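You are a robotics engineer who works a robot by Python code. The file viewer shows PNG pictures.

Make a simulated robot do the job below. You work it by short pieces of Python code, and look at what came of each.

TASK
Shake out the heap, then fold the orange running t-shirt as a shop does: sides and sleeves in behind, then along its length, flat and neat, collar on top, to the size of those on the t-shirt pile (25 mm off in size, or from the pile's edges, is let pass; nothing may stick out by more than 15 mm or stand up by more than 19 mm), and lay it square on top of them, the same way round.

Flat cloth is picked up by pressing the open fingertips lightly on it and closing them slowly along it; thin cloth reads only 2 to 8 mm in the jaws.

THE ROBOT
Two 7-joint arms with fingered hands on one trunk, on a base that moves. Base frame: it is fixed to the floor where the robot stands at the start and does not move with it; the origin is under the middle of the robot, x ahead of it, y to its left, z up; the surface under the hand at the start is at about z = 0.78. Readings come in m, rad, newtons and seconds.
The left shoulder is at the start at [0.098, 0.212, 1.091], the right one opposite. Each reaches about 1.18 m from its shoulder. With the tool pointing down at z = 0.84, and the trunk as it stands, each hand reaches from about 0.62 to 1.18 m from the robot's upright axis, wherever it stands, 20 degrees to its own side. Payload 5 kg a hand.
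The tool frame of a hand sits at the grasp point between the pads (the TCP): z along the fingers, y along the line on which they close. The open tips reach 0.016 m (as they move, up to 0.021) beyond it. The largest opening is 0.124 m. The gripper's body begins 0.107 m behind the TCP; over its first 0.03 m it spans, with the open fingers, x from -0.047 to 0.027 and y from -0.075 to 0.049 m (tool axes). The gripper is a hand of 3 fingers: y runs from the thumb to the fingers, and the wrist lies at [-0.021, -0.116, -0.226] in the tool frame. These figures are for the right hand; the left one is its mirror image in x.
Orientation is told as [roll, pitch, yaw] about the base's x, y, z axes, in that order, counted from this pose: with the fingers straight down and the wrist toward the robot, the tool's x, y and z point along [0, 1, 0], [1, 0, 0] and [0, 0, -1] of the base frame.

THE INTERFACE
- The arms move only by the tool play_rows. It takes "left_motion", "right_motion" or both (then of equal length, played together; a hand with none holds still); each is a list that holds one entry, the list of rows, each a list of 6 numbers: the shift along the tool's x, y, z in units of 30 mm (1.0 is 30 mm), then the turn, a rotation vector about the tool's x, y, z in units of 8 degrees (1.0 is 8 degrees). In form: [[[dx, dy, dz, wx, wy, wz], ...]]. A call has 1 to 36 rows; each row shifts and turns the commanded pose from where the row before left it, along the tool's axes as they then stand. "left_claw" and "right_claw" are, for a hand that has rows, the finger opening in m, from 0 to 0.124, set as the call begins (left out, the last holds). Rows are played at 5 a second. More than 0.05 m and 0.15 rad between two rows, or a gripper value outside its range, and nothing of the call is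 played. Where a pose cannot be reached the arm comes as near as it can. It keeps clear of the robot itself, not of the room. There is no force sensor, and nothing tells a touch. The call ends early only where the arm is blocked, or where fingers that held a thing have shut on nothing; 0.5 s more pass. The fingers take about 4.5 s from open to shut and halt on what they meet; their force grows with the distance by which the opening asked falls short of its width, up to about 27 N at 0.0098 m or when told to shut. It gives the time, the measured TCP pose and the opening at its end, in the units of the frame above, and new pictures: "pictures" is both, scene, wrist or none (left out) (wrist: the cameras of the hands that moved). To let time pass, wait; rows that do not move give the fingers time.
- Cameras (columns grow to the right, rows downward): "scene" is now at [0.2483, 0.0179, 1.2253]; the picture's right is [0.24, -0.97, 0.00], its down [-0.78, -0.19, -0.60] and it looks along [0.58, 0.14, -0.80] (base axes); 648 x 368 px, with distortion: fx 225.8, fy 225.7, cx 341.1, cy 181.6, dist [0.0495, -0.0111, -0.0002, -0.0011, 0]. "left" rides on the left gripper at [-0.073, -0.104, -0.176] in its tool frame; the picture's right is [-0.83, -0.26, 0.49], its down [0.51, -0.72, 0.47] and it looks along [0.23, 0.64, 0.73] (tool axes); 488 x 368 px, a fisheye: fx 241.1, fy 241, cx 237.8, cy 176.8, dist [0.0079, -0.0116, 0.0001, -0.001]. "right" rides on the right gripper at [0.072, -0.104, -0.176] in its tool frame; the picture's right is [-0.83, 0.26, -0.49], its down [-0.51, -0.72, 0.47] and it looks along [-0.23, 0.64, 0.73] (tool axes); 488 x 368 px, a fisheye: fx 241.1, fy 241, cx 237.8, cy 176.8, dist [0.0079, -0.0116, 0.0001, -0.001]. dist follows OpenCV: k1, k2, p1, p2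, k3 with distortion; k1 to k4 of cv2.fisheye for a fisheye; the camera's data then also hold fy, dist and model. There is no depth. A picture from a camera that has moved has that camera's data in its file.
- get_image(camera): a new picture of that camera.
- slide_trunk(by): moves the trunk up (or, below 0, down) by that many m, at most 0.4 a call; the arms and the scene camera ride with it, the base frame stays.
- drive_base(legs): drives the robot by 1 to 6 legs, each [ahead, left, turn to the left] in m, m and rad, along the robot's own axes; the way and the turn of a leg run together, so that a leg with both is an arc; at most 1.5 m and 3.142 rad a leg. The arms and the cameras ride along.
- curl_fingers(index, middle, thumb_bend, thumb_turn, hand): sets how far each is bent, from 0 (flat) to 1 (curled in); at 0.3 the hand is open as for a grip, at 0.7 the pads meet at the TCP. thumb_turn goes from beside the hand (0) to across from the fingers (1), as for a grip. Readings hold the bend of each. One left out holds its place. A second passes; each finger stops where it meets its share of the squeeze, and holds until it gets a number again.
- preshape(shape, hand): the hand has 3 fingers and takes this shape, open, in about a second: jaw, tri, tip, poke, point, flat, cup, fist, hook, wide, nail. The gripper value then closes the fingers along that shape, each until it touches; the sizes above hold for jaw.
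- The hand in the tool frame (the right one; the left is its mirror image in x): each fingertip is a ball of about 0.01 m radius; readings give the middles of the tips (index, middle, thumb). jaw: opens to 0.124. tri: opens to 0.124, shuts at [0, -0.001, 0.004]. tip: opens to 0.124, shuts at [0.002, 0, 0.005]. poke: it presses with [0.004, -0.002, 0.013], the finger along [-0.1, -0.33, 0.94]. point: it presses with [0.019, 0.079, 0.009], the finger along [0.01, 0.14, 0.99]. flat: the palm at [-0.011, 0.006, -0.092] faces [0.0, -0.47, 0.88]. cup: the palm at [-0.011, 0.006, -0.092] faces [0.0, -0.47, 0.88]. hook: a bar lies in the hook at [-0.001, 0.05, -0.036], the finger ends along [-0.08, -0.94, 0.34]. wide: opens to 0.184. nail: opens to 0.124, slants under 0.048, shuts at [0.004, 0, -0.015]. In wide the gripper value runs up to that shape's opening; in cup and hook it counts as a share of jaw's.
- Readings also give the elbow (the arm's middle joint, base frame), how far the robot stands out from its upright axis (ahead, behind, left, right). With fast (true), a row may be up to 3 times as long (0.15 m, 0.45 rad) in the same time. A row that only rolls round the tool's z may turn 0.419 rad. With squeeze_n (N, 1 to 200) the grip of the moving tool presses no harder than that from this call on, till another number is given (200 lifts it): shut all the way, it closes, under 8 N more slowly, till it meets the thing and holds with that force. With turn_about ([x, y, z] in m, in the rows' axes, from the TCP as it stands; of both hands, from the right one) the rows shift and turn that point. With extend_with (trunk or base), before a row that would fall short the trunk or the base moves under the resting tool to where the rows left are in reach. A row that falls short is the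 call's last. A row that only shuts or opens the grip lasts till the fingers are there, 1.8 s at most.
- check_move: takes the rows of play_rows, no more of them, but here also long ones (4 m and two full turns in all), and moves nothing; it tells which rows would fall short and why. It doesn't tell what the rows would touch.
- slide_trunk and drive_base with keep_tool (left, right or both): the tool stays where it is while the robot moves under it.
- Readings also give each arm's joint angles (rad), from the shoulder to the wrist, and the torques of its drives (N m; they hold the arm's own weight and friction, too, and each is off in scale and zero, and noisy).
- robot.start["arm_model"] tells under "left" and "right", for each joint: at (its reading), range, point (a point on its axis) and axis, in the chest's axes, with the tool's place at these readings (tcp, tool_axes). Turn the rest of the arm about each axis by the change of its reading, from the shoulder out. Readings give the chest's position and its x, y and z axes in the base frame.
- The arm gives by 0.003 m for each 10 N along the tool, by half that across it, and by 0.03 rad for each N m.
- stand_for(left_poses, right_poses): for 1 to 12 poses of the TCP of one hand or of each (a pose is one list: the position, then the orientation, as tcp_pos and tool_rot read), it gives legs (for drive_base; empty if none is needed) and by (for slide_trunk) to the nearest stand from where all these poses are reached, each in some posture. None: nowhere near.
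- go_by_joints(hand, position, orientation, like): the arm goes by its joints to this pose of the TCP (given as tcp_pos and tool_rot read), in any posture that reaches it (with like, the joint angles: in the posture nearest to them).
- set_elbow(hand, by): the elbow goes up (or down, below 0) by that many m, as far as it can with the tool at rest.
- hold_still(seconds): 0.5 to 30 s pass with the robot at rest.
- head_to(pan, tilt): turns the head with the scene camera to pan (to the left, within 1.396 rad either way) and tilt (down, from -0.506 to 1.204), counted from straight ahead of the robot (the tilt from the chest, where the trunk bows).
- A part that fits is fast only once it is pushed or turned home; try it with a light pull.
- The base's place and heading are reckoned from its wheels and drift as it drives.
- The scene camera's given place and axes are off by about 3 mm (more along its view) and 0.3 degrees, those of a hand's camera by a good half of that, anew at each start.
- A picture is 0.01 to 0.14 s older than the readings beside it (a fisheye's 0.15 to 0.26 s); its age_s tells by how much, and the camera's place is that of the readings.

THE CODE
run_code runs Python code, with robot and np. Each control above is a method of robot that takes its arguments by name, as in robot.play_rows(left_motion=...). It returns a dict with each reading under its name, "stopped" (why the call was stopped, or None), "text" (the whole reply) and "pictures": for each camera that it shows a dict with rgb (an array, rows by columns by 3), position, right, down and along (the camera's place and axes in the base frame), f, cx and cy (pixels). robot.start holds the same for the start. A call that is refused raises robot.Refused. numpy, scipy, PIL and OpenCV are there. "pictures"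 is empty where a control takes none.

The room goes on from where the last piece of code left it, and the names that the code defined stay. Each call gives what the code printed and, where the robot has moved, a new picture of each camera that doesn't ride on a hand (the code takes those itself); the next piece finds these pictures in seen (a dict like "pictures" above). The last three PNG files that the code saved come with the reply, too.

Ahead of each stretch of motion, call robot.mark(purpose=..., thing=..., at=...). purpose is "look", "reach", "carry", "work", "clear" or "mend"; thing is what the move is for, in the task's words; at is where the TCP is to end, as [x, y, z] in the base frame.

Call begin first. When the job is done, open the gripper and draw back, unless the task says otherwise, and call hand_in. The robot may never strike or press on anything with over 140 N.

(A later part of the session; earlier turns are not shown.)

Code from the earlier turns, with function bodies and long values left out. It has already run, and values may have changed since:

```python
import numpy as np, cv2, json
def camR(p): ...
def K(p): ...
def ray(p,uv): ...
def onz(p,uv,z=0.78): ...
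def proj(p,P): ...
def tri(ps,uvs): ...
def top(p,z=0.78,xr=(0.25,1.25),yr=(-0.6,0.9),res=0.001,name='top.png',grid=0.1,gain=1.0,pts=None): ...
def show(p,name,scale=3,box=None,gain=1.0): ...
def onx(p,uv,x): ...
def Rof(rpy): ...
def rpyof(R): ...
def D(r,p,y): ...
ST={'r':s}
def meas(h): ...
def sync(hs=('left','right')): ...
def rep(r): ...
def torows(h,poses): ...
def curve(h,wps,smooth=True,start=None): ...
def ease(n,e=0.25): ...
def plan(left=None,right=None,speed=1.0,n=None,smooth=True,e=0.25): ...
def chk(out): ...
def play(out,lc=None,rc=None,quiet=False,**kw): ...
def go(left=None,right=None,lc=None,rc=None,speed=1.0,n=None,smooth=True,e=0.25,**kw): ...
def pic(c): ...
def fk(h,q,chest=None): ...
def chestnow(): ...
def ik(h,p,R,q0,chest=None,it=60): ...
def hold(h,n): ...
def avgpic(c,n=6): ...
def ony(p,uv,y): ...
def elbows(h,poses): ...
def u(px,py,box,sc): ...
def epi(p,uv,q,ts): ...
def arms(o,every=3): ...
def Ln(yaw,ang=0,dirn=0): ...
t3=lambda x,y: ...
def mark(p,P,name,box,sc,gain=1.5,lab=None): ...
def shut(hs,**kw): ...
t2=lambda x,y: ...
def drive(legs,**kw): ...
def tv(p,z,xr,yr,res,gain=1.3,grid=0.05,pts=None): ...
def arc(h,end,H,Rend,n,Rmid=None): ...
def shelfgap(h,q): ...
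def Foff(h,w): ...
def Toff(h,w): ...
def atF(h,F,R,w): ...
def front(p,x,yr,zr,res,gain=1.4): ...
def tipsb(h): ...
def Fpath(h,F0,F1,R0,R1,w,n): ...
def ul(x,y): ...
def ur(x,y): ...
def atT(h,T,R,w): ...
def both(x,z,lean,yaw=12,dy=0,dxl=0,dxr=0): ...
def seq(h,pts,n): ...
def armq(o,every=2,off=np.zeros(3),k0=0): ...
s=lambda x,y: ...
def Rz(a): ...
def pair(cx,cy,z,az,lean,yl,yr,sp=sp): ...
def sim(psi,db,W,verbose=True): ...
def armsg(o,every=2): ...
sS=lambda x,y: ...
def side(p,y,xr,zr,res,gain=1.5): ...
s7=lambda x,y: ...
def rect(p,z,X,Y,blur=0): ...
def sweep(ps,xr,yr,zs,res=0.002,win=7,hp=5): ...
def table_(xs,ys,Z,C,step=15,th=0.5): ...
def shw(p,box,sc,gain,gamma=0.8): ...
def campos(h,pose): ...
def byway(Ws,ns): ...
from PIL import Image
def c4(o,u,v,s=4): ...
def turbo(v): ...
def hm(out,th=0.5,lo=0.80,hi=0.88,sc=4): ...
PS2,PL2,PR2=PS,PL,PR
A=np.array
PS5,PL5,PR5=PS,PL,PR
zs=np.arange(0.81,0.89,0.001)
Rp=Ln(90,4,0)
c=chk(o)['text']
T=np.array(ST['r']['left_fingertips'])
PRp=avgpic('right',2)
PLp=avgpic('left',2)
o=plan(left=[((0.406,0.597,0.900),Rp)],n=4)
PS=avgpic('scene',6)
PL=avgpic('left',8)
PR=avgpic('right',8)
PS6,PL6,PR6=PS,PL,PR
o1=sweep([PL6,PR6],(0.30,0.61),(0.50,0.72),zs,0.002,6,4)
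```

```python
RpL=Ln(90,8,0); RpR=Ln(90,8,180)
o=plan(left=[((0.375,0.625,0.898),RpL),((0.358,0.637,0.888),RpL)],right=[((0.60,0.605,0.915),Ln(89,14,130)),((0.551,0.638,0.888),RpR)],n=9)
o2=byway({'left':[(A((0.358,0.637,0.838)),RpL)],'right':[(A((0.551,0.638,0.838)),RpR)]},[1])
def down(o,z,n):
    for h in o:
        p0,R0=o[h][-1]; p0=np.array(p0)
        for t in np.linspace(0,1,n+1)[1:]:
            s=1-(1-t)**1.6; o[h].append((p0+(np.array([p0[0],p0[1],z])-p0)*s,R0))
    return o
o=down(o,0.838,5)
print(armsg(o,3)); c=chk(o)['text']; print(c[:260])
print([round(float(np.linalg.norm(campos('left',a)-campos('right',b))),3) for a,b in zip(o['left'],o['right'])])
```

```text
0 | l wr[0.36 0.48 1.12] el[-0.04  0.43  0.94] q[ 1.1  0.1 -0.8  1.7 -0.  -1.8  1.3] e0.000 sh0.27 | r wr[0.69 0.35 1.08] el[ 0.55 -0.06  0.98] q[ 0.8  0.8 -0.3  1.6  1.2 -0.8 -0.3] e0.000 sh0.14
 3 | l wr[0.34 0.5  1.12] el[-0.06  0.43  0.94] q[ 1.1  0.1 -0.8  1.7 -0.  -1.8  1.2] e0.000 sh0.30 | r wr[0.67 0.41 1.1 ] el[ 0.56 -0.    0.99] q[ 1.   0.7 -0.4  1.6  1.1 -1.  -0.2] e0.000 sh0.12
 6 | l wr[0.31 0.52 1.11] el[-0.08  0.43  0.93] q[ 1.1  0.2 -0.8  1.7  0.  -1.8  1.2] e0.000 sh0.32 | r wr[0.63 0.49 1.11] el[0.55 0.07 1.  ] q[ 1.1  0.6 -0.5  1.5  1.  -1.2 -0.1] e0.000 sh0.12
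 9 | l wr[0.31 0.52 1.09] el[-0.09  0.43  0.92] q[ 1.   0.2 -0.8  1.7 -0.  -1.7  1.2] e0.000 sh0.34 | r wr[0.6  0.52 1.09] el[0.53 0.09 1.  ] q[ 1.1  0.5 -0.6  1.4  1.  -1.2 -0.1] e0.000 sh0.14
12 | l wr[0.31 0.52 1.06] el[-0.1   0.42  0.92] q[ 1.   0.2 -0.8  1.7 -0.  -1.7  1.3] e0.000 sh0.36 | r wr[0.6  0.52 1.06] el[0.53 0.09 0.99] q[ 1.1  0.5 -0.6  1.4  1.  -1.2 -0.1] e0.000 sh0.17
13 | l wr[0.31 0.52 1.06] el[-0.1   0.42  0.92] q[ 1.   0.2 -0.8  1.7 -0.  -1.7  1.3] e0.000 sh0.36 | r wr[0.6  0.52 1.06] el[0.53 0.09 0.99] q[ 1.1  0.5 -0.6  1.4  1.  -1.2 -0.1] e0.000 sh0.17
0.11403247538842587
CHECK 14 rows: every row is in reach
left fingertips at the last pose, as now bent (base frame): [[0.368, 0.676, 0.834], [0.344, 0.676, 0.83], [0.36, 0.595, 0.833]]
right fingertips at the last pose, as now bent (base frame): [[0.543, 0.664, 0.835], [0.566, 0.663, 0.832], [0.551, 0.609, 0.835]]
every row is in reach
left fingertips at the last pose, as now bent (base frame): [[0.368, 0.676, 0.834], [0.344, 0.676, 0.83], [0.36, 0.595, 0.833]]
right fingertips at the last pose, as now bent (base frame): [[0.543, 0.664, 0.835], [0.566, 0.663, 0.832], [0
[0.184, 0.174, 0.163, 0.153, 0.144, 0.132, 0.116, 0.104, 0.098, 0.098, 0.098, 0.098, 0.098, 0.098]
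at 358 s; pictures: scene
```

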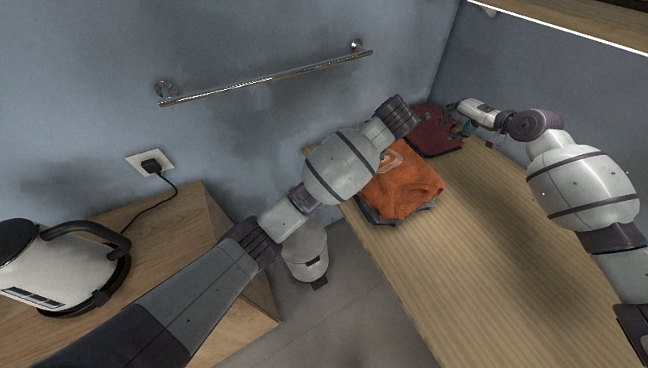

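```python
robot.mark(purpose='work',thing='orange running t-shirt',at=[0.358,0.637,0.838])
for h in o: o[h].append(o[h][-1])
play(o,rc=0.06)
print(tipsb('left'),tipsb('right'))
PRp=avgpic('right',2); PLp=avgpic('left',2)
o=plan(left=[((0.358,0.637,0.880),RpL),((0.362,0.60,0.905),RpL),((0.368,0.478,0.905),RpL)],right=[((0.551,0.638,0.880),RpR),((0.549,0.60,0.905),RpR),((0.543,0.478,0.905),RpR)],n=9)
print(armsg(o,3)); c=chk(o)['text']; print(c[:60])
Image.fromarray(np.hstack([shw(PLp,(160,60,488,368),2.2,1.4),shw(PRp,(0,60,328,368),2.2,1.4)])).save('b.png')
print([round(float(np.linalg.norm(campos('left',a)-campos('right',b))),3) for a,b in zip(o['left'],o['right'])])
```

```text
t 361.9 stopped: None
  left [0.3592 0.6364 0.8383] [-8.1 -0.1 89.8] w 0.059 elb [-0.1   0.42  0.92] q [ 1.01  0.18 -0.79  1.67 -0.02 -1.66  1.27] cmd-err [ 1.2 -0.6  0.3]
  right [0.5516 0.6367 0.8393] [ 8.1  0.  89.7] w 0.0597 elb [0.52 0.09 0.99] q [ 1.11  0.53 -0.56  1.37  0.96 -1.16 -0.09] cmd-err [ 0.6 -1.3  1.3]
  base [-0.0292, -0.0198, 1.083] out [0.94, 0.26, 0.35, 0.53] trunk [-0.478, 0.085] chest [-0.0116, 0.0153, 1.2963]
[[0.3677, 0.6758, 0.8345], [0.3441, 0.6771, 0.8313], [0.3603, 0.5952, 0.8355]] [[0.5429, 0.6762, 0.8356], [0.5675, 0.6766, 0.8317], [0.5499, 0.5954, 0.8352]]
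 0 | l wr[0.31 0.52 1.07] el[-0.1   0.42  0.92] q[ 1.   0.2 -0.8  1.7 -0.  -1.7  1.3] e0.000 sh0.35 | r wr[0.6  0.52 1.07] el[0.53 0.09 0.99] q[ 1.1  0.5 -0.6  1.4  1.  -1.2 -0.1] e0.000 sh0.16
 3 | l wr[0.31 0.48 1.13] el[-0.08  0.42  0.92] q[ 1.   0.1 -0.8  1.8 -0.  -1.8  1.3] e0.000 sh0.32 | r wr[0.6  0.48 1.13] el[0.55 0.06 1.  ] q[ 1.1  0.6 -0.5  1.6  1.  -1.3 -0. ] e0.000 sh0.11
 6 | l wr[0.31 0.4  1.13] el[-0.07  0.4   0.91] q[ 1.   0.1 -0.9  1.9 -0.1 -1.9  1.3] e0.000 sh0.32 | r wr[0.6  0.4  1.13] el[ 0.56 -0.02  1.  ] q[ 1.   0.8 -0.5  1.7  1.  -1.3  0. ] e0.000 sh0.11
 8 | l wr[0.32 0.36 1.13] el[-0.07  0.38  0.9 ] q[ 1.   0.1 -0.9  1.9 -0.1 -2.   1.4] e0.000 sh0.32 | r wr[0.6  0.36 1.13] el[ 0.57 -0.06  1.  ] q[ 0.9  0.8 -0.4  1.8  1.1 -1.2  0.1] e0.000 sh0.11
0.10876034700560594
CHECK 9 rows: every row is in reach
left fingertips at the last pose, as now bent (base frame): [[0.378, 0.516, 0.901], [0.354, 0.517, 0.897], [0.369, 0.436, 0.901]]
right fingertips at the last pose, as now bent (base frame): [[0.535, 0.516, 0.902], [0.559, 0.517, 0.898], [0.543, 0.436, 0.901]]
every row is in reach
left fingertips at the last pose, as n
[0.098, 0.098, 0.096, 0.092, 0.089, 0.086, 0.083, 0.081, 0.08]
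at 362 s; pictures: scene, b.png
```

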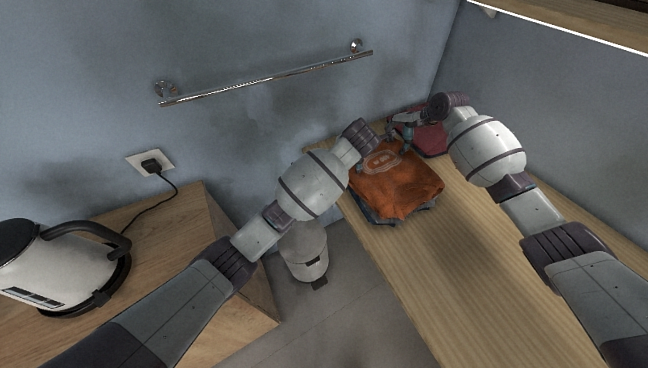

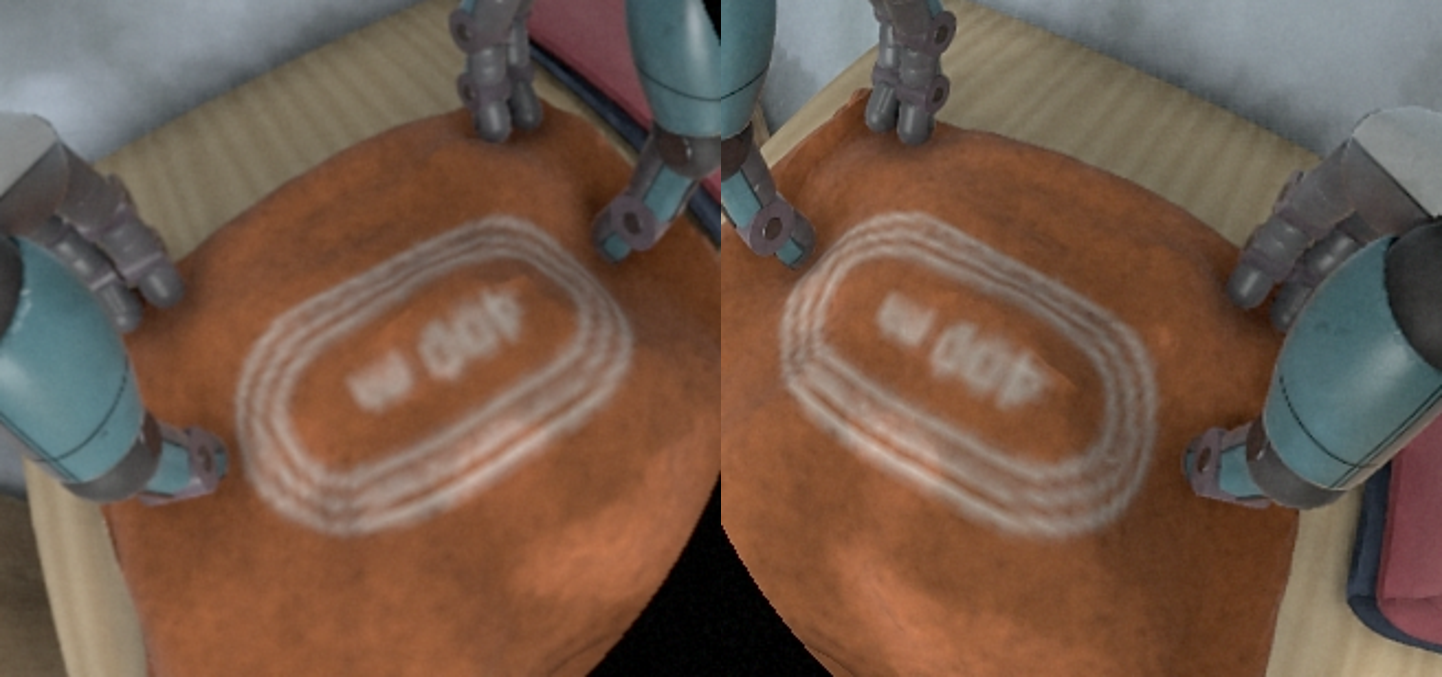

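```python
RpL2=Ln(82,12,-8)
o=plan(left=[((0.358,0.637,0.880),RpL),((0.362,0.60,0.903),Ln(87,10,-3)),((0.368,0.478,0.900),RpL2)],right=[((0.551,0.638,0.880),RpR),((0.549,0.60,0.903),RpR),((0.543,0.478,0.900),RpR)],n=10)
print(armsg(o,3)); c=chk(o)['text']; print(c[:260])
if 'every row' in c:
    robot.mark(purpose='reach',thing='orange running t-shirt',at=[0.368,0.478,0.900])
    play(o)
    PS=avgpic('scene',6); PL=avgpic('left',10); PR=avgpic('right',10); PS7,PL7,PR7=PS,PL,PR
    print(PL['position'],PR['position'])
    Image.fromarray(np.hstack([shw(PL,(160,40,488,368),2.2,1.4),shw(PR,(0,40,328,368),2.2,1.4)])).save('a.png')
    o1=sweep([PL,PR],(0.30,0.61),(0.38,0.72),zs,0.002,6,4)
    table_(*o1,step=10,th=0.5)
    Image.fromarray(hm(o1,0.5,0.82,0.88)).save('b.png')
    Image.fromarray(np.vstack([side(p_,0.683,(0.27,0.64),(0.80,0.90),0.0004) for p_ in (PR6,PL,PR)])).save('c.png')
```

```text
0 | l wr[0.31 0.52 1.07] el[-0.1   0.42  0.92] q[ 1.   0.2 -0.8  1.7 -0.  -1.7  1.3] e0.000 sh0.35 | r wr[0.6  0.52 1.07] el[0.53 0.09 0.99] q[ 1.1  0.5 -0.6  1.4  1.  -1.2 -0.1] e0.000 sh0.16
 3 | l wr[0.3  0.49 1.12] el[-0.09  0.43  0.92] q[ 1.   0.2 -0.8  1.8  0.  -1.8  1.2] e0.000 sh0.34 | r wr[0.6  0.49 1.12] el[0.55 0.07 1.  ] q[ 1.1  0.6 -0.5  1.5  1.  -1.3 -0. ] e0.000 sh0.11
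 6 | l wr[0.29 0.43 1.12] el[-0.1   0.4   0.91] q[ 1.   0.2 -0.8  1.9 -0.  -1.8  1.3] e0.000 sh0.34 | r wr[0.6  0.42 1.12] el[ 0.56 -0.    1.  ] q[ 1.   0.7 -0.5  1.7  1.  -1.3  0. ] e0.000 sh0.11
 9 | l wr[0.28 0.37 1.12] el[-0.1   0.38  0.89] q[ 0.9  0.1 -0.9  2.  -0.  -1.8  1.3] e0.000 sh0.35 | r wr[0.6  0.36 1.12] el[ 0.57 -0.06  1.  ] q[ 0.9  0.8 -0.4  1.8  1.1 -1.2  0.1] e0.000 sh0.12
0.11087843344384446
CHECK 10 rows: every row is in reach
left fingertips at the last pose, as now bent (base frame): [[0.383, 0.516, 0.896], [0.361, 0.519, 0.891], [0.364, 0.438, 0.895]]
right fingertips at the last pose, as now bent (base frame): [[0.535, 0.516, 0.897], [0.558, 0.517, 0.893], [0.543, 0.436, 0.896]]
every row is in reach
left fingertips at the last pose, as now bent (base frame): [[0.383, 0.516, 0.896], [0.361, 0.519, 0.891], [0.364, 0.438, 0.895]]
right fingertips at the last pose, as now bent (base frame): [[0.535, 0.516, 0.897], [0.558, 0.517, 0.893], 
t 365.8 stopped: None
  left [0.3689 0.4776 0.8994] [-12.   -0.3  82.2] w 0.0594 elb [-0.1   0.38  0.89] q [ 0.93  0.13 -0.89  2.   -0.06 -1.85  1.29] cmd-err [ 0.9 -0.4 -0.6]
  right [0.5442 0.4768 0.901 ] [ 7.9 -0.1 90. ] w 0.0602 elb [ 0.57 -0.07  1.  ] q [ 0.86  0.82 -0.4   1.83  1.07 -1.24  0.05] cmd-err [ 1.2 -1.2  1. ]
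  base [-0.0292, -0.0198, 1.083] out [0.8, 0.26, 0.33, 0.65] trunk [-0.478, 0.085] chest [-0.0113, 0.0156, 1.2959]
[0.3888 0.3685 1.0863] [0.4973 0.3715 1.0857]
       0.72  0.70  0.68  0.66  0.64  0.62  0.60  0.58  0.56  0.54  0.52  0.50  0.48  0.46  0.44  0.42  0.40
0.610   813     .   813   841     .     .     .     .     .     .     .     .     .     .   828   832   836
0.590     .     .     .     .     .     .     .     .     .     .     .     .     .     .   832   839   839
0.570   822   824     .     .     .     .     .     .   850     .   838     .     .     .     .   842   843
0.550   823   839   846   889     .     .     .     .     .     .   840   842     .     .     .   851   843
0.530   843   844   847   875   877   851   850   848   850   849   846   844   844     .     .   853     .
0.510   840   841   846   854   852   853   853   852   852   853   852   847   843   841   847   849   847
0.490   839   841   870   871   851   855   857   857   855   854   852   846   841   840   845   847   847
0.470   838   840   845   847   850   857   860   859   858   852   851   845   839   840   841   841   839
0.450   840   842   844   846   849   854   857   856   854   849   847   841   836   835   833   833   839
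0.430   880   841   843   847   849   853   854   853   852   855   856   849   845   838   832   833   838
0.410   880   836   845   852   849   851   852   852   851   853   857   856   855   844   840   836   838
0.390   823   837   845   854   854   851     .     .     .     .   852   854   856   854   845   845   843
0.370   822     .     .     .     .     .     .     .     .     .   850   853     .     .     .   845   844
0.350     .     .     .     .     .     .     .     .     .     .     .     .     .     .     .     .   841
0.330     .     .     .     .     .     .     .     .     .     .     .     .     .     .     .     .     .
0.310     .     .     .   841     .     .     .     .     .     .     .     .     .     .     .   814     .
at 366 s; pictures: scene, a.png, b.png, c.png
```

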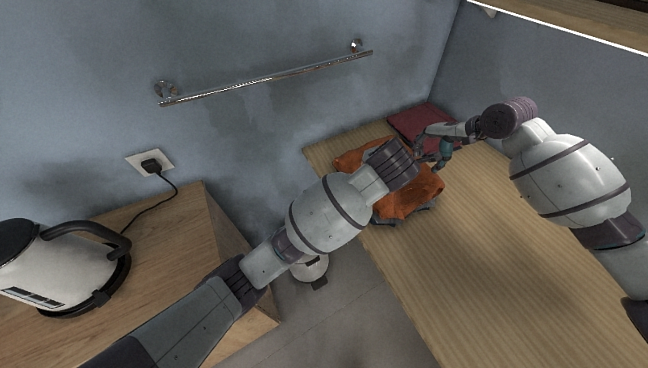

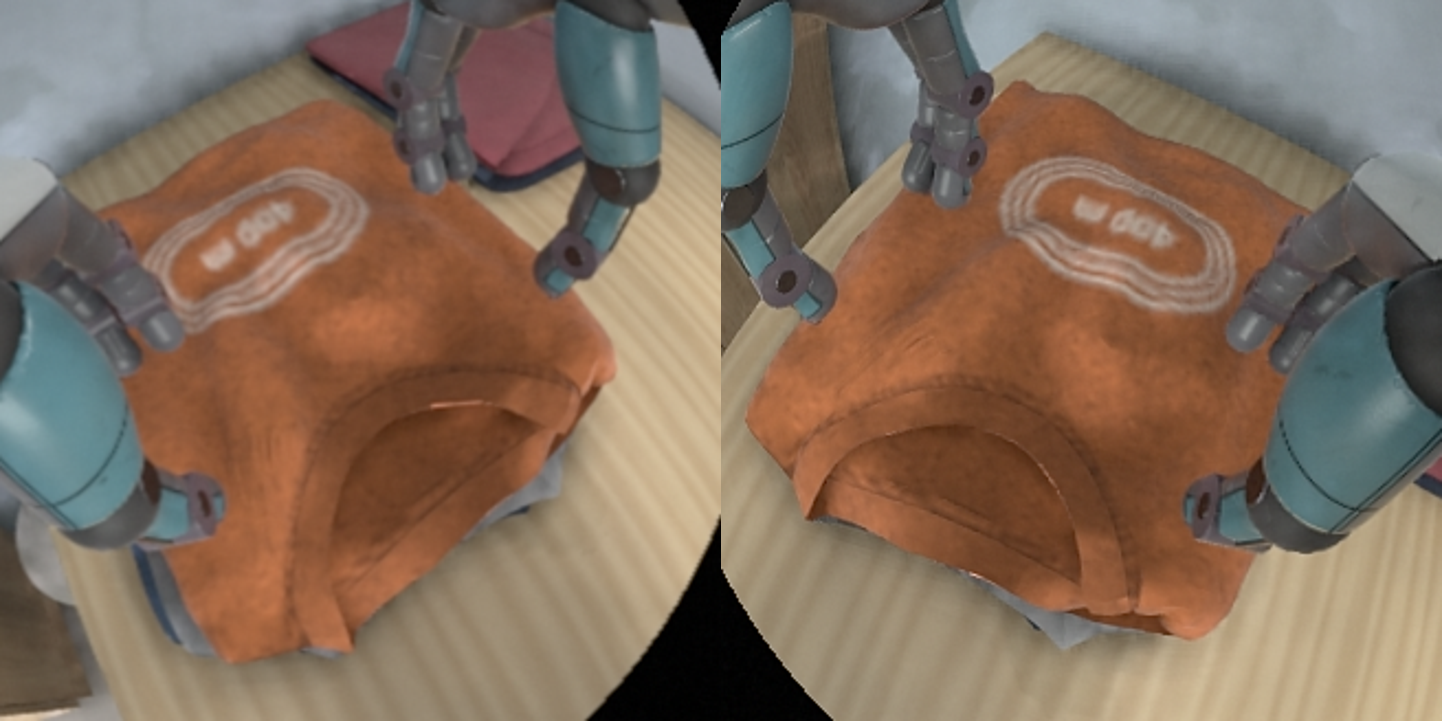

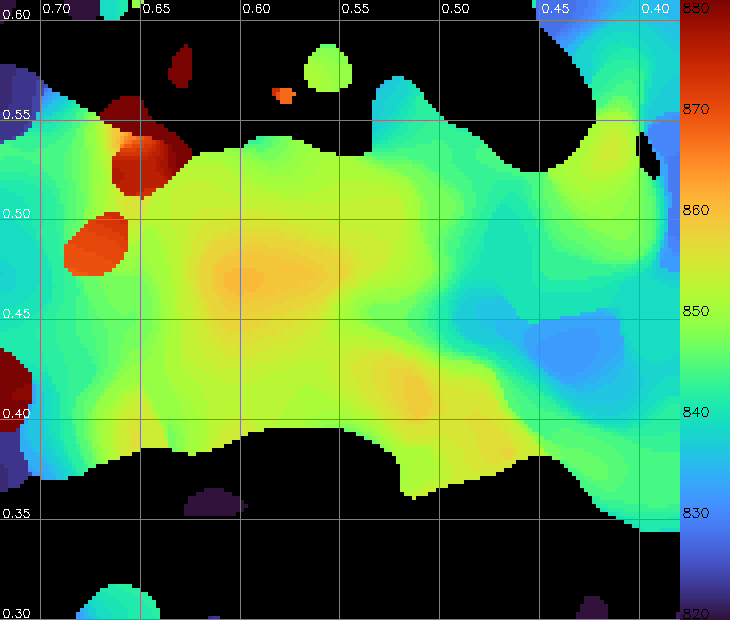

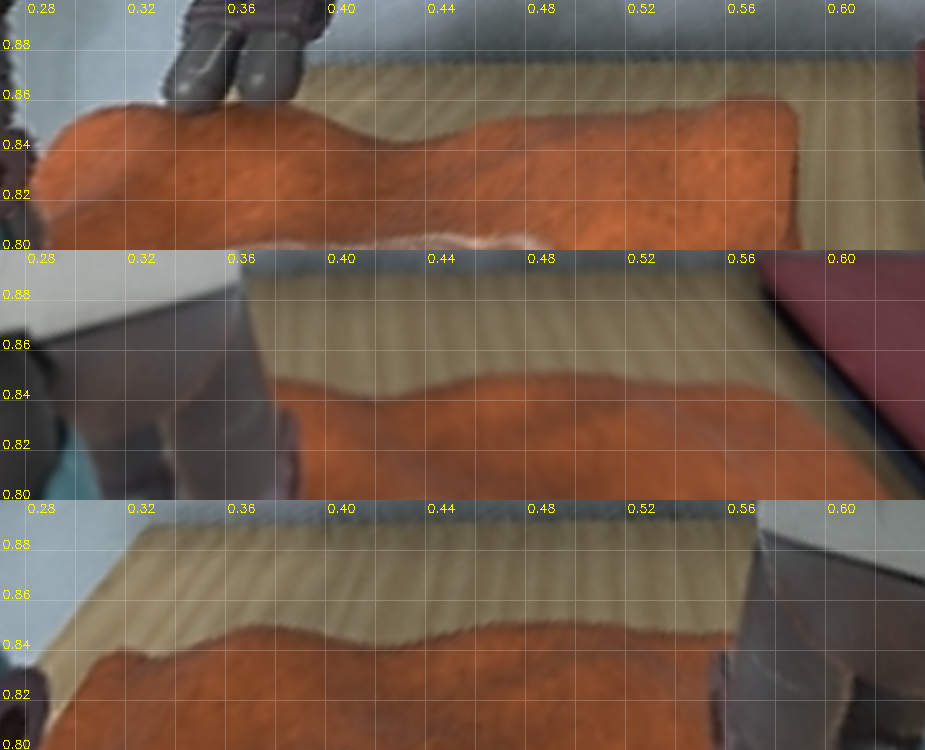

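```python
RpL3=Ln(82,15,-8); RpR3=Ln(90,11,180)
o=plan(left=[((0.390,0.477,0.878),RpL3),((0.390,0.477,0.858),RpL3),((0.383,0.476,0.840),RpL3)],right=[((0.534,0.468,0.878),RpR3),((0.534,0.467,0.858),RpR3),((0.538,0.464,0.840),RpR3)],n=8)
for h in o: o[h].append(o[h][-1])
print(armsg(o,3)); c=chk(o)['text']; print(c[:260])
print([round(float(np.linalg.norm(campos('left',a)-campos('right',b))),3) for a,b in zip(o['left'],o['right'])])
if 'every row' in c:
    robot.mark(purpose='work',thing='orange running t-shirt',at=[0.383,0.476,0.840])
    play(o)
    print(tipsb('left'),tipsb('right'))
    PL=avgpic('left',6); PR=avgpic('right',6)
    Image.fromarray(np.hstack([shw(PL,(160,40,488,368),2.2,1.4),shw(PR,(0,40,328,368),2.2,1.4)])).save('a.png')
    o1=sweep([PL,PR],(0.30,0.61),(0.38,0.72),zs,0.002,6,4)
    table_(*o1,step=10,th=0.5)
```

```text
0 | l wr[0.29 0.37 1.11] el[-0.09  0.38  0.89] q[ 0.9  0.1 -0.9  2.  -0.1 -1.8  1.3] e0.000 sh0.35 | r wr[0.6  0.36 1.12] el[ 0.57 -0.07  1.  ] q[ 0.9  0.8 -0.4  1.8  1.1 -1.2  0.1] e0.000 sh0.12
 3 | l wr[0.3  0.37 1.09] el[-0.1   0.37  0.88] q[ 0.9  0.1 -0.9  1.9 -0.1 -1.7  1.3] e0.000 sh0.35 | r wr[0.6  0.35 1.09] el[ 0.56 -0.08  0.99] q[ 0.8  0.8 -0.4  1.8  1.1 -1.2  0. ] e0.000 sh0.14
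 6 | l wr[0.29 0.37 1.06] el[-0.11  0.36  0.87] q[ 0.9  0.1 -0.9  1.9 -0.1 -1.7  1.3] e0.000 sh0.37 | r wr[0.6  0.35 1.06] el[ 0.55 -0.08  0.98] q[ 0.8  0.8 -0.4  1.8  1.1 -1.2  0. ] e0.000 sh0.17
 8 | l wr[0.29 0.37 1.05] el[-0.12  0.36  0.87] q[ 0.9  0.1 -0.9  1.9 -0.1 -1.7  1.3] e0.000 sh0.38 | r wr[0.6  0.35 1.06] el[ 0.55 -0.09  0.98] q[ 0.8  0.8 -0.4  1.8  1.1 -1.2 -0. ] e0.000 sh0.17
0.11947715477196358
CHECK 9 rows: every row is in reach
left fingertips at the last pose, as now bent (base frame): [[0.399, 0.514, 0.836], [0.376, 0.517, 0.831], [0.379, 0.435, 0.837]]
right fingertips at the last pose, as now bent (base frame): [[0.53, 0.502, 0.837], [0.553, 0.503, 0.833], [0.538, 0.422, 0.836]]
every row is in reach
left fingertips at the last pose, as now bent (base frame): [[0.399, 0.514, 0.836], [0.376, 0.517, 0.831], [0.379, 0.435, 0.837]]
right fingertips at the last pose, as now bent (base frame): [[0.53, 0.502, 0.837], [0.553, 0.503, 0.833], [
[0.103, 0.096, 0.095, 0.097, 0.097, 0.098, 0.104, 0.108, 0.108]
t 367.8 stopped: None
  left [0.3841 0.4752 0.84  ] [-15.    0.   82.1] w 0.0595 elb [-0.12  0.36  0.87] q [ 0.87  0.15 -0.92  1.92 -0.09 -1.69  1.35] cmd-err [ 1.1 -0.8  0. ]
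  right [0.538  0.463  0.8408] [11.  -0.1 90. ] w 0.06 elb [ 0.55 -0.09  0.98] q [ 0.77  0.81 -0.4   1.79  1.09 -1.15 -0.  ] cmd-err [ 0.  -1.   0.8]
  base [-0.0292, -0.0198, 1.083] out [0.78, 0.26, 0.34, 0.64] trunk [-0.478, 0.085] chest [-0.0116, 0.0154, 1.296]
[[0.3999, 0.5126, 0.8378], [0.3755, 0.5174, 0.8311], [0.3799, 0.4338, 0.8365]] [[0.5289, 0.5024, 0.8377], [0.5533, 0.5032, 0.8331], [0.5363, 0.4217, 0.8367]]
       0.72  0.70  0.68  0.66  0.64  0.62  0.60  0.58  0.56  0.54  0.52  0.50  0.48  0.46  0.44  0.42  0.40
0.610   881     .     .     .     .     .   810     .     .   824   818   813   855   858   858     .     .
0.590   882     .     .     .     .     .     .     .     .   825     .   824     .     .     .     .     .
0.570   878   879     .     .     .     .   828   831     .     .     .     .     .     .     .     .   826
0.550   870   835   842     .     .     .     .     .     .     .     .   840   838     .     .     .   836
0.530   829   833   842   853   844   846   846   847   846     .     .   841   838   838     .     .   822
0.510   829   853   854   855   847   848   848   847   846   846   848   841   839   836   834   832   827
0.490   852   850   851   847   846   849   851   851   849   846   843   840   839   839   836   834   830
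0.470   852   849   849   846   846   851   852   852   851   846   845   843   839   840   836   836   829
0.450   852   853   849   844   847   851   852   851   850   843   843   842   839   835   830   829   828
0.430   852   854   838   841   847   851   851   850   849   842   842   842   839   831   829   828   830
0.410   868   833   838   875   847   850   851   850   849   851   848   844   838   835   829   828   830
0.390   868   875   877   879     .   849     .     .     .     .   845   844   840     .   826   826   831
0.370   876   878   882     .     .     .     .     .     .     .     .   842     .     .     .     .   831
0.350   870     .     .     .     .     .     .     .     .     .     .     .     .     .     .     .     .
0.330     .     .     .     .     .     .     .     .     .     .     .     .     .   859     .     .     .
0.310     .     .     .     .   824     .     .     .     .     .   816     .     .     .     .   822     .
at 368 s; pictures: scene, a.png
```

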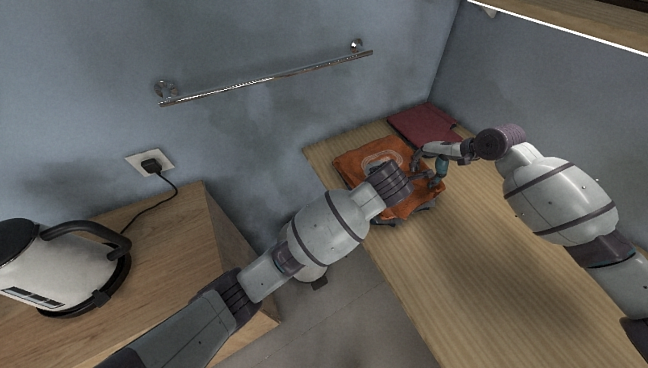

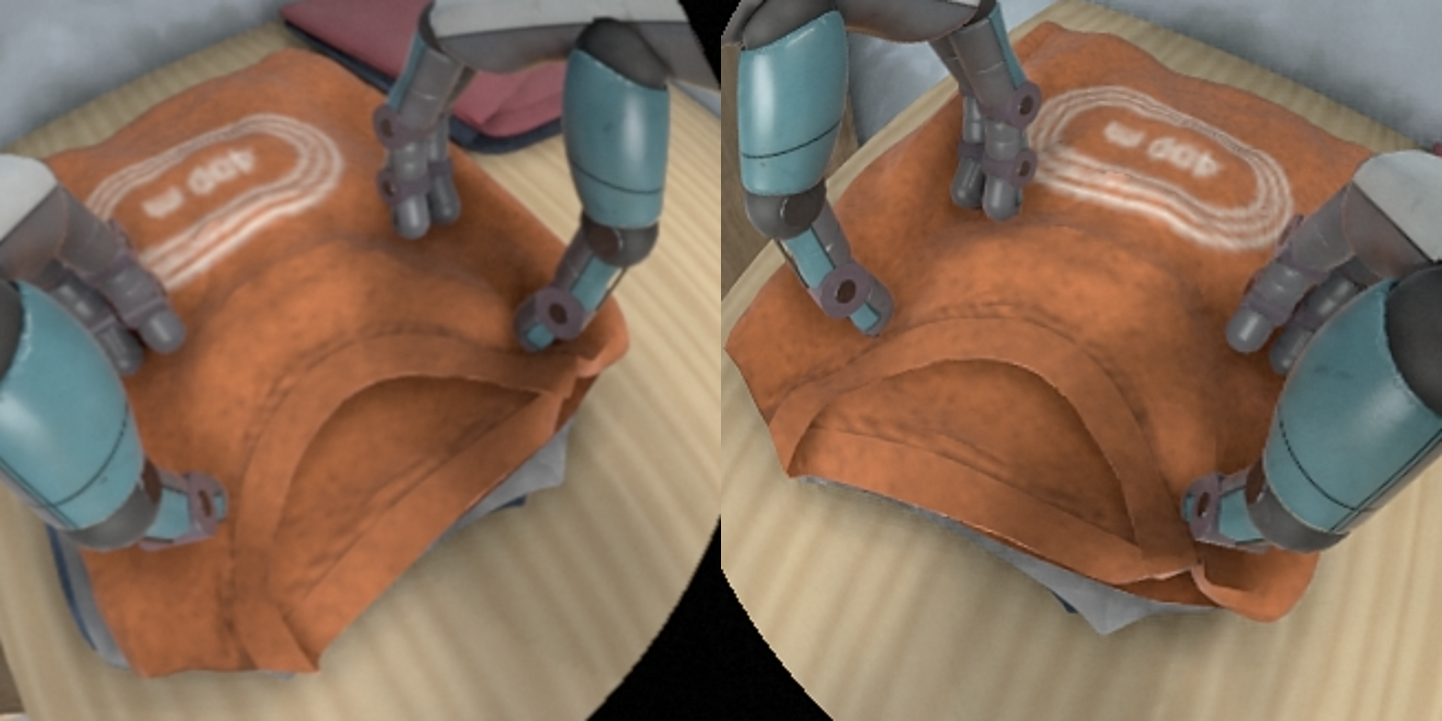

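```python
o=plan(left=[((0.382,0.476,0.880),RpL3),((0.378,0.490,0.908),RpL3)],right=[((0.539,0.464,0.880),RpR3),((0.552,0.480,0.908),RpR3)],n=5)
c=chk(o)['text']; print(c[:60])
robot.mark(purpose='clear',thing='orange running t-shirt',at=[0.378,0.490,0.908])
play(o)
PS=avgpic('scene',6); PL=avgpic('left',10); PR=avgpic('right',10); PS8,PL8,PR8=PS,PL,PR
print(PL['position'],PR['position'])
Image.fromarray(np.hstack([shw(PL,(160,40,488,368),2.2,1.4),shw(PR,(0,40,328,368),2.2,1.4)])).save('a.png')
o1=sweep([PL,PR],(0.30,0.61),(0.36,0.72),zs,0.002,6,4)
table_(*o1,step=10,th=0.5)
Image.fromarray(hm(o1,0.5,0.82,0.88)).save('b.png')
Image.fromarray(np.hstack([tv(p_,0.838,(0.27,0.64),(0.32,0.76),0.0006,1.4,0.05) for p_ in (PL,PR)])).save('c.png')
```

```text
CHECK 5 rows: every row is in reach
left fingertips at the last pose, as now bent (base frame): [[0.394, 0.528, 0.904], [0.371, 0.531, 0.899], [0.374, 0.448, 0.905]]
right fingertips at the last pose, as now bent (base frame): [[0.544, 0.518, 0.905], [0.568, 0.519, 0.901], [0.552, 0.438, 0.906]]
every row is in reach
left fingertips at the last pose, as n
t 372.5 stopped: None
  left [0.3793 0.4891 0.9073] [-14.9   0.1  82.1] w 0.06 elb [-0.09  0.39  0.89] q [ 0.94  0.13 -0.87  1.98 -0.03 -1.8   1.3 ] cmd-err [ 1.3 -0.9 -0.7]
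  right [0.553  0.4787 0.9086] [11.  0. 90.] w 0.0598 elb [ 0.57 -0.06  1.  ] q [ 0.88  0.82 -0.39  1.79  1.14 -1.25  0.03] cmd-err [ 1.  -1.3  0.6]
  base [-0.0292, -0.0198, 1.083] out [0.8, 0.26, 0.33, 0.65] trunk [-0.478, 0.085] chest [-0.0113, 0.0157, 1.2959]
[0.3896 0.3825 1.0963] [0.5159 0.374  1.0957]
       0.72  0.70  0.68  0.66  0.64  0.62  0.60  0.58  0.56  0.54  0.52  0.50  0.48  0.46  0.44  0.42  0.40  0.38
0.610     .     .   816     .     .     .     .     .     .     .     .     .     .   867     .   833   830   829
0.590     .     .     .     .     .     .     .     .     .     .     .     .     .     .     .   839   833   829
0.570   826   828   882     .     .     .     .     .     .     .     .     .     .     .     .   841     .     .
0.550   834   838   846   858     .     .     .     .     .     .   838     .     .     .     .   844     .     .
0.530   837   838   843   855   869   851   850   848   848   848   842   839   839   843   843   843     .     .
0.510   828   835   843   850   853   854   853   851   849   848   847   843   840   839   841   839   837     .
0.490   831   862   862   847   851   854   856   855   853   848   848   844   841   840   841   839   837     .
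0.470   833   837   842   830   846   853   858   857   857   831   840   840   840   841   845   842   832   810
0.450   834   837   840   843   846   851   854   854   851   835   841   842   838   829   824   826   812   813
0.430   868   835   840   845   847   851   852   852   852   846   844   845   842   829   823   826   832   818
0.410   817   834   849   863   872     .   846   849   849   848   848   849   849   838   834   833   835   834
0.390     .     .     .     .     .     .     .   848   846   846   847   846     .     .   841   839   837   836
0.370   878     .     .     .     .     .     .     .   846   846   852     .     .     .   844   840   837   889
0.350     .     .     .     .     .     .     .     .     .     .     .     .     .     .     .     .   874   882
0.330     .     .     .     .     .     .     .     .     .     .     .     .     .     .   817     .     .   867
0.310   810   810     .     .     .     .     .     .   826     .     .   831     .     .   816   816   847   852
at 372 s; pictures: scene, a.png, b.png, c.png
```

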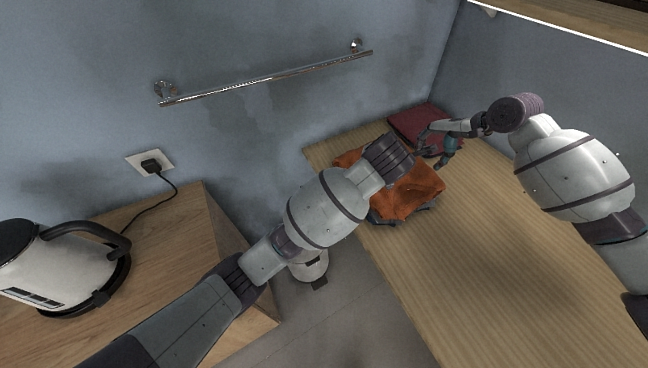

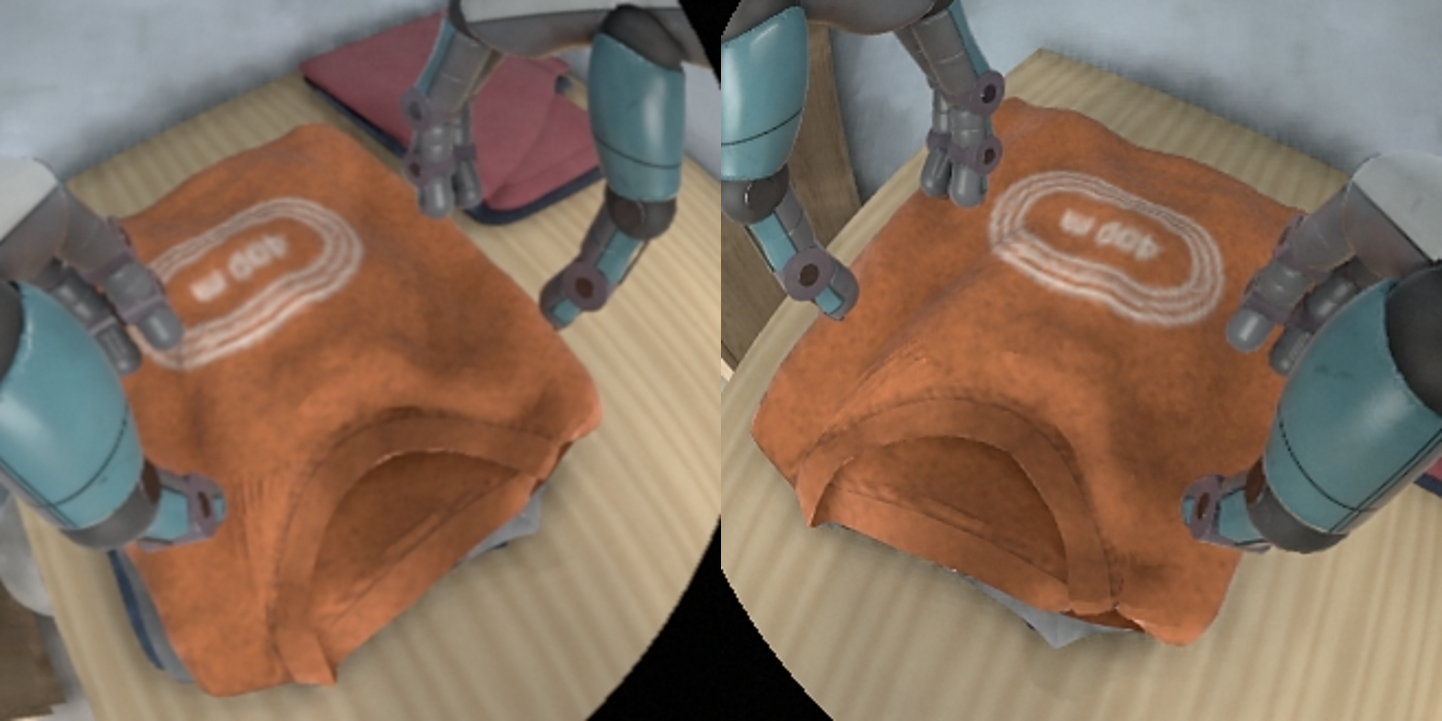

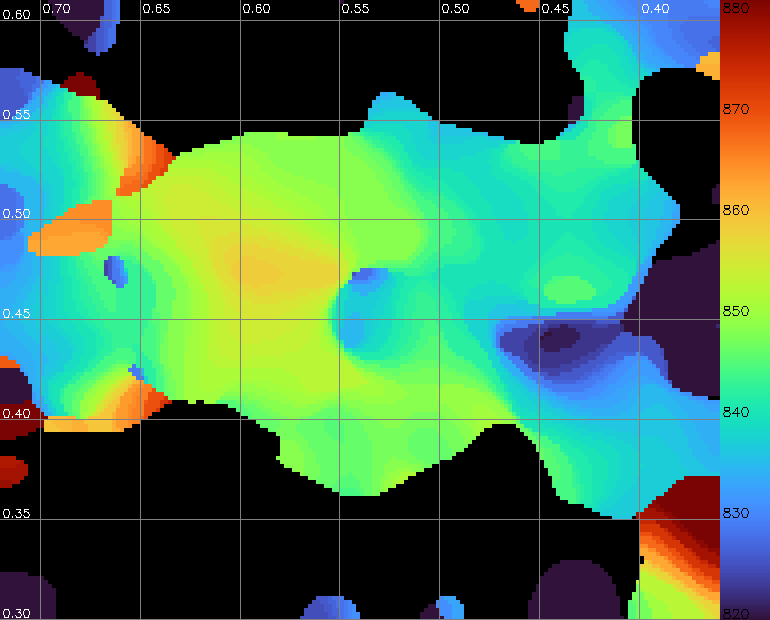

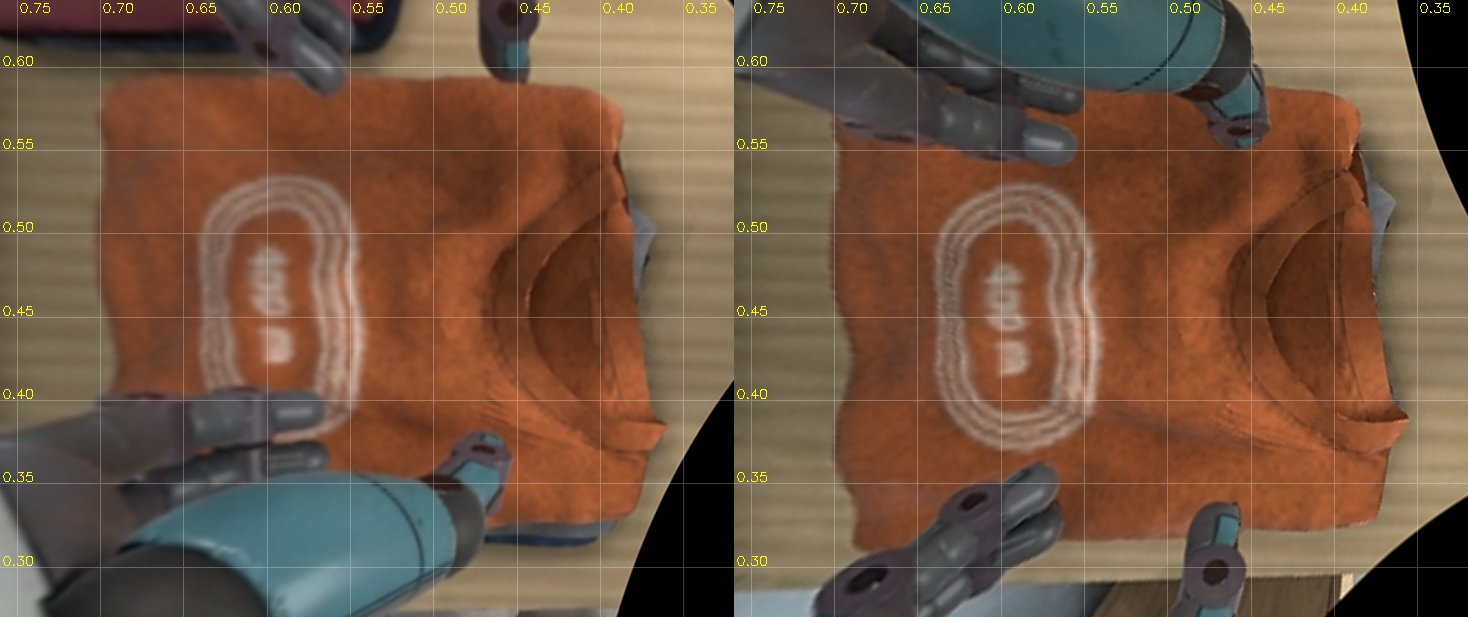

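```python
RpC=Ln(90,5,180); RlookL=Ln(74,28,74)
o=plan(left=[((0.285,0.545,0.93),RlookL)],right=[((0.505,0.55,0.903),Ln(90,8,180)),((0.471,0.583,0.888),RpC)],n=8)
lastL=o['left'][-1]; oo=down({'right':o['right']},0.840,5); o['right']=oo['right']+[oo['right'][-1]]; o['left']=o['left']+[lastL]*6
print(armsg(o,3)); c=chk(o)['text']; print(c[:260])
print([round(float(np.linalg.norm(campos('left',a)-campos('right',b))),3) for a,b in zip(o['left'],o['right'])])
print([round(float(np.linalg.norm(np.array(a[0])+a[1]@A([0,0,-0.11])-campos('right',b))),3) for a,b in zip(o['left'],o['right'])])
```

```text
0 | l wr[0.28 0.38 1.12] el[-0.1   0.39  0.89] q[ 0.9  0.2 -0.9  2.  -0.1 -1.8  1.3] e0.000 sh0.35 | r wr[0.61 0.37 1.13] el[ 0.57 -0.05  1.  ] q[ 0.9  0.8 -0.4  1.8  1.1 -1.3  0. ] e0.000 sh0.11
 3 | l wr[0.25 0.36 1.1 ] el[-0.15  0.42  0.91] q[ 1.   0.3 -1.   2.1 -0.2 -1.8  1.2] e0.000 sh0.39 | r wr[0.57 0.42 1.12] el[ 0.56 -0.    0.99] q[ 1.   0.7 -0.5  1.8  1.  -1.3  0.1] e0.000 sh0.12
 6 | l wr[0.21 0.35 1.08] el[-0.19  0.44  0.92] q[ 1.   0.4 -1.1  2.1 -0.4 -1.7  1.2] e0.000 sh0.43 | r wr[0.52 0.46 1.11] el[0.54 0.04 0.98] q[ 1.   0.6 -0.6  1.7  0.9 -1.3  0.1] e0.000 sh0.16
 9 | l wr[0.21 0.35 1.08] el[-0.2   0.44  0.92] q[ 1.   0.4 -1.1  2.2 -0.4 -1.7  1.2] e0.000 sh0.44 | r wr[0.51 0.47 1.08] el[0.53 0.04 0.97] q[ 1.   0.6 -0.6  1.7  0.8 -1.2  0.1] e0.000 sh0.19
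12 | l wr[0.21 0.35 1.08] el[-0.2   0.44  0.92] q[ 1.   0.4 -1.1  2.2 -0.4 -1.7  1.2] e0.000 sh0.44 | r wr[0.51 0.47 1.06] el[0.52 0.04 0.96] q[ 1.   0.6 -0.6  1.7  0.8 -1.2  0.1] e0.000 sh0.21
13 | l wr[0.21 0.35 1.08] el[-0.2   0.44  0.92] q[ 1.   0.4 -1.1  2.2 -0.4 -1.7  1.2] e0.000 sh0.44 | r wr[0.51 0.47 1.06] el[0.52 0.04 0.96] q[ 1.   0.6 -0.6  1.7  0.8 -1.2  0.1] e0.000 sh0.21
0.10580492300091535
CHECK 14 rows: every row is in reach
left fingertips at the last pose, as now bent (base frame): [[0.304, 0.578, 0.944], [0.281, 0.584, 0.944], [0.277, 0.511, 0.908]]
right fingertips at the last pose, as now bent (base frame): [[0.463, 0.621, 0.836], [0.487, 0.621, 0.834], [0.471, 0.541, 0.837]]
every row is in reach
left fingertips at the last pose, as now bent (base frame): [[0.304, 0.578, 0.944], [0.281, 0.584, 0.944], [0.277, 0.511, 0.908]]
right fingertips at the last pose, as now bent (base frame): [[0.463, 0.621, 0.836], [0.487, 0.621, 0.834], 
[0.126, 0.128, 0.133, 0.14, 0.149, 0.156, 0.163, 0.166, 0.164, 0.163, 0.163, 0.163, 0.163, 0.163]
[0.212, 0.202, 0.192, 0.183, 0.174, 0.165, 0.155, 0.151, 0.147, 0.146, 0.145, 0.145, 0.145, 0.145]
at 372 s; pictures: scene
```

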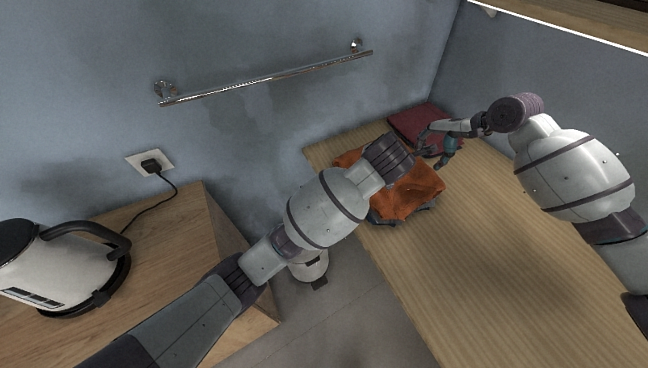

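```python
robot.mark(purpose='work',thing='orange running t-shirt',at=[0.471,0.583,0.840])
r=play(o)
if not r['stopped']:
    RlookR=Ln(88,28,88)
    o=plan(right=[((0.471,0.583,0.882),RpC),((0.52,0.575,0.915),Ln(90,8,140)),((0.685,0.545,0.93),RlookR)],n=11)
    print(armsg(o,4)); c=chk(o)['text']; print(c[:60])
    if 'every row' in c:
        robot.mark(purpose='clear',thing='orange running t-shirt',at=[0.685,0.545,0.93])
        play(o)
        PS=avgpic('scene',10); PL=avgpic('left',10); PR=avgpic('right',10); PS9,PL9,PR9=PS,PL,PR
        print(PL['position'],PR['position'])
        Image.fromarray(np.vstack([tv(p_,0.815,(0.28,0.35),(0.38,0.76),0.0003,1.7,0.02) for p_ in (PL2,PL9)]+[tv(p_,0.83,(0.56,0.63),(0.38,0.76),0.0003,1.7,0.02) for p_ in (PR2,PR9)])).save('a.png')
        Image.fromarray(np.hstack([shw(PL,(200,80,488,368),3,1.4),shw(PR,(0,60,200,348),3,1.4)])).save('b.png')
        Image.fromarray(np.vstack([side(p_,0.683,(0.27,0.64),(0.80,0.90),0.0004) for p_ in (PL2,PL9,PR2,PR9)])).save('c.png')
        o1=sweep([PL,PR],(0.30,0.61),(0.46,0.72),zs,0.002,6,4); table_(*o1,step=10,th=0.4)
```

```text
t 375.9 stopped: None
  left [0.2863 0.5449 0.929 ] [  0.1 -28.2  73.8] w 0.0602 elb [-0.2   0.44  0.92] q [ 0.99  0.39 -1.1   2.15 -0.39 -1.74  1.2 ] cmd-err [ 1.3 -0.1 -1. ]
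  right [0.4718 0.5824 0.8407] [ 5.  -0.1 90.1] w 0.0598 elb [0.52 0.03 0.96] q [ 0.97  0.59 -0.58  1.69  0.83 -1.2   0.11] cmd-err [ 0.8 -0.6  0.7]
  base [-0.0292, -0.0198, 1.083] out [0.86, 0.26, 0.45, 0.56] trunk [-0.478, 0.085] chest [-0.0115, 0.0156, 1.2961]
 0 | r wr[0.51 0.47 1.08] el[0.53 0.04 0.97] q[ 1.   0.6 -0.6  1.7  0.8 -1.2  0.1] e0.000 sh0.19
 4 | r wr[0.58 0.43 1.12] el[0.55 0.   0.99] q[ 1.   0.7 -0.5  1.7  1.  -1.1  0. ] e0.000 sh0.12
 8 | r wr[0.67 0.35 1.09] el[ 0.56 -0.06  0.99] q[ 0.8  0.8 -0.3  1.7  1.1 -0.8 -0.2] e0.000 sh0.14
10 | r wr[0.7  0.34 1.07] el[ 0.56 -0.08  0.99] q[ 0.8  0.8 -0.3  1.6  1.2 -0.7 -0.3] e0.000 sh0.15
0.11680683949324358
CHECK 11 rows: every row is in reach
right fingertips at the last pose, as now bent (base frame): [[0.679, 0.581, 0.944], [0.703, 0.581, 0.945], [0.685, 0.51, 0.908]]
every row is in reach
right fingertips at the last pose, as 
t 378.8 stopped: None
  left [0.2858 0.5446 0.9298] [  0.1 -28.2  73.8] w 0.0602 elb [-0.2   0.44  0.92] q [ 0.99  0.39 -1.1   2.15 -0.39 -1.74  1.2 ] cmd-err [ 0.8 -0.4 -0.2]
  right [0.6863 0.544  0.9311] [  0.  -28.1  88.1] w 0.06 elb [ 0.56 -0.08  0.99] q [ 0.81  0.8  -0.26  1.61  1.19 -0.72 -0.35] cmd-err [ 1.3 -1.   1.1]
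  base [-0.0292, -0.0198, 1.083] out [0.9, 0.26, 0.45, 0.64] trunk [-0.478, 0.085] chest [-0.0115, 0.0157, 1.2961]
[0.3075 0.3562 1.0358] [0.6087 0.3711 1.0379]
       0.72  0.70  0.68  0.66  0.64  0.62  0.60  0.58  0.56  0.54  0.52  0.50  0.48
0.610   868   868   876   889   845   842   841   842   841   840   824     .     .
0.590   869   872   877   889   845   842   842   842   841   840   840     .     .
0.570   869   875   881   888   846   843   842   842   842   841   840   841     .
0.550   829   878     .   889     .   843   842   843   874   875   838   839   841
0.530   882   839   842   849   810   845   844   844   846   847   840     .     .
0.510   882   839   847   849   810   845   844   845   846   846   845     .     .
0.490   836   847   847   848   843   846   846   845   845   844     .     .   818
0.470   836   837   840   840   844   847   849   846   845     .     .     .     .
0.450   869   837   838   842   845   848   851   850   850     .     .     .     .
0.430   870   839   838   841   846   849   850   850     .   886   843     .     .
0.410   867   839   838   841   845   847   848     .   871   872     .     .     .
0.390   870   849   842   843   845   845     .   821   821     .     .     .     .
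0.370   848   848   847   848     .     .     .     .     .     .     .     .     .
0.350   848   848   845   847     .     .     .     .     .     .     .     .     .
0.330   849   838   840     .     .     .     .     .     .     .     .     .     .
0.310   810   840   840     .     .     .     .     .     .     .     .     .     .
at 379 s; pictures: scene, a.png, b.png, c.png
```

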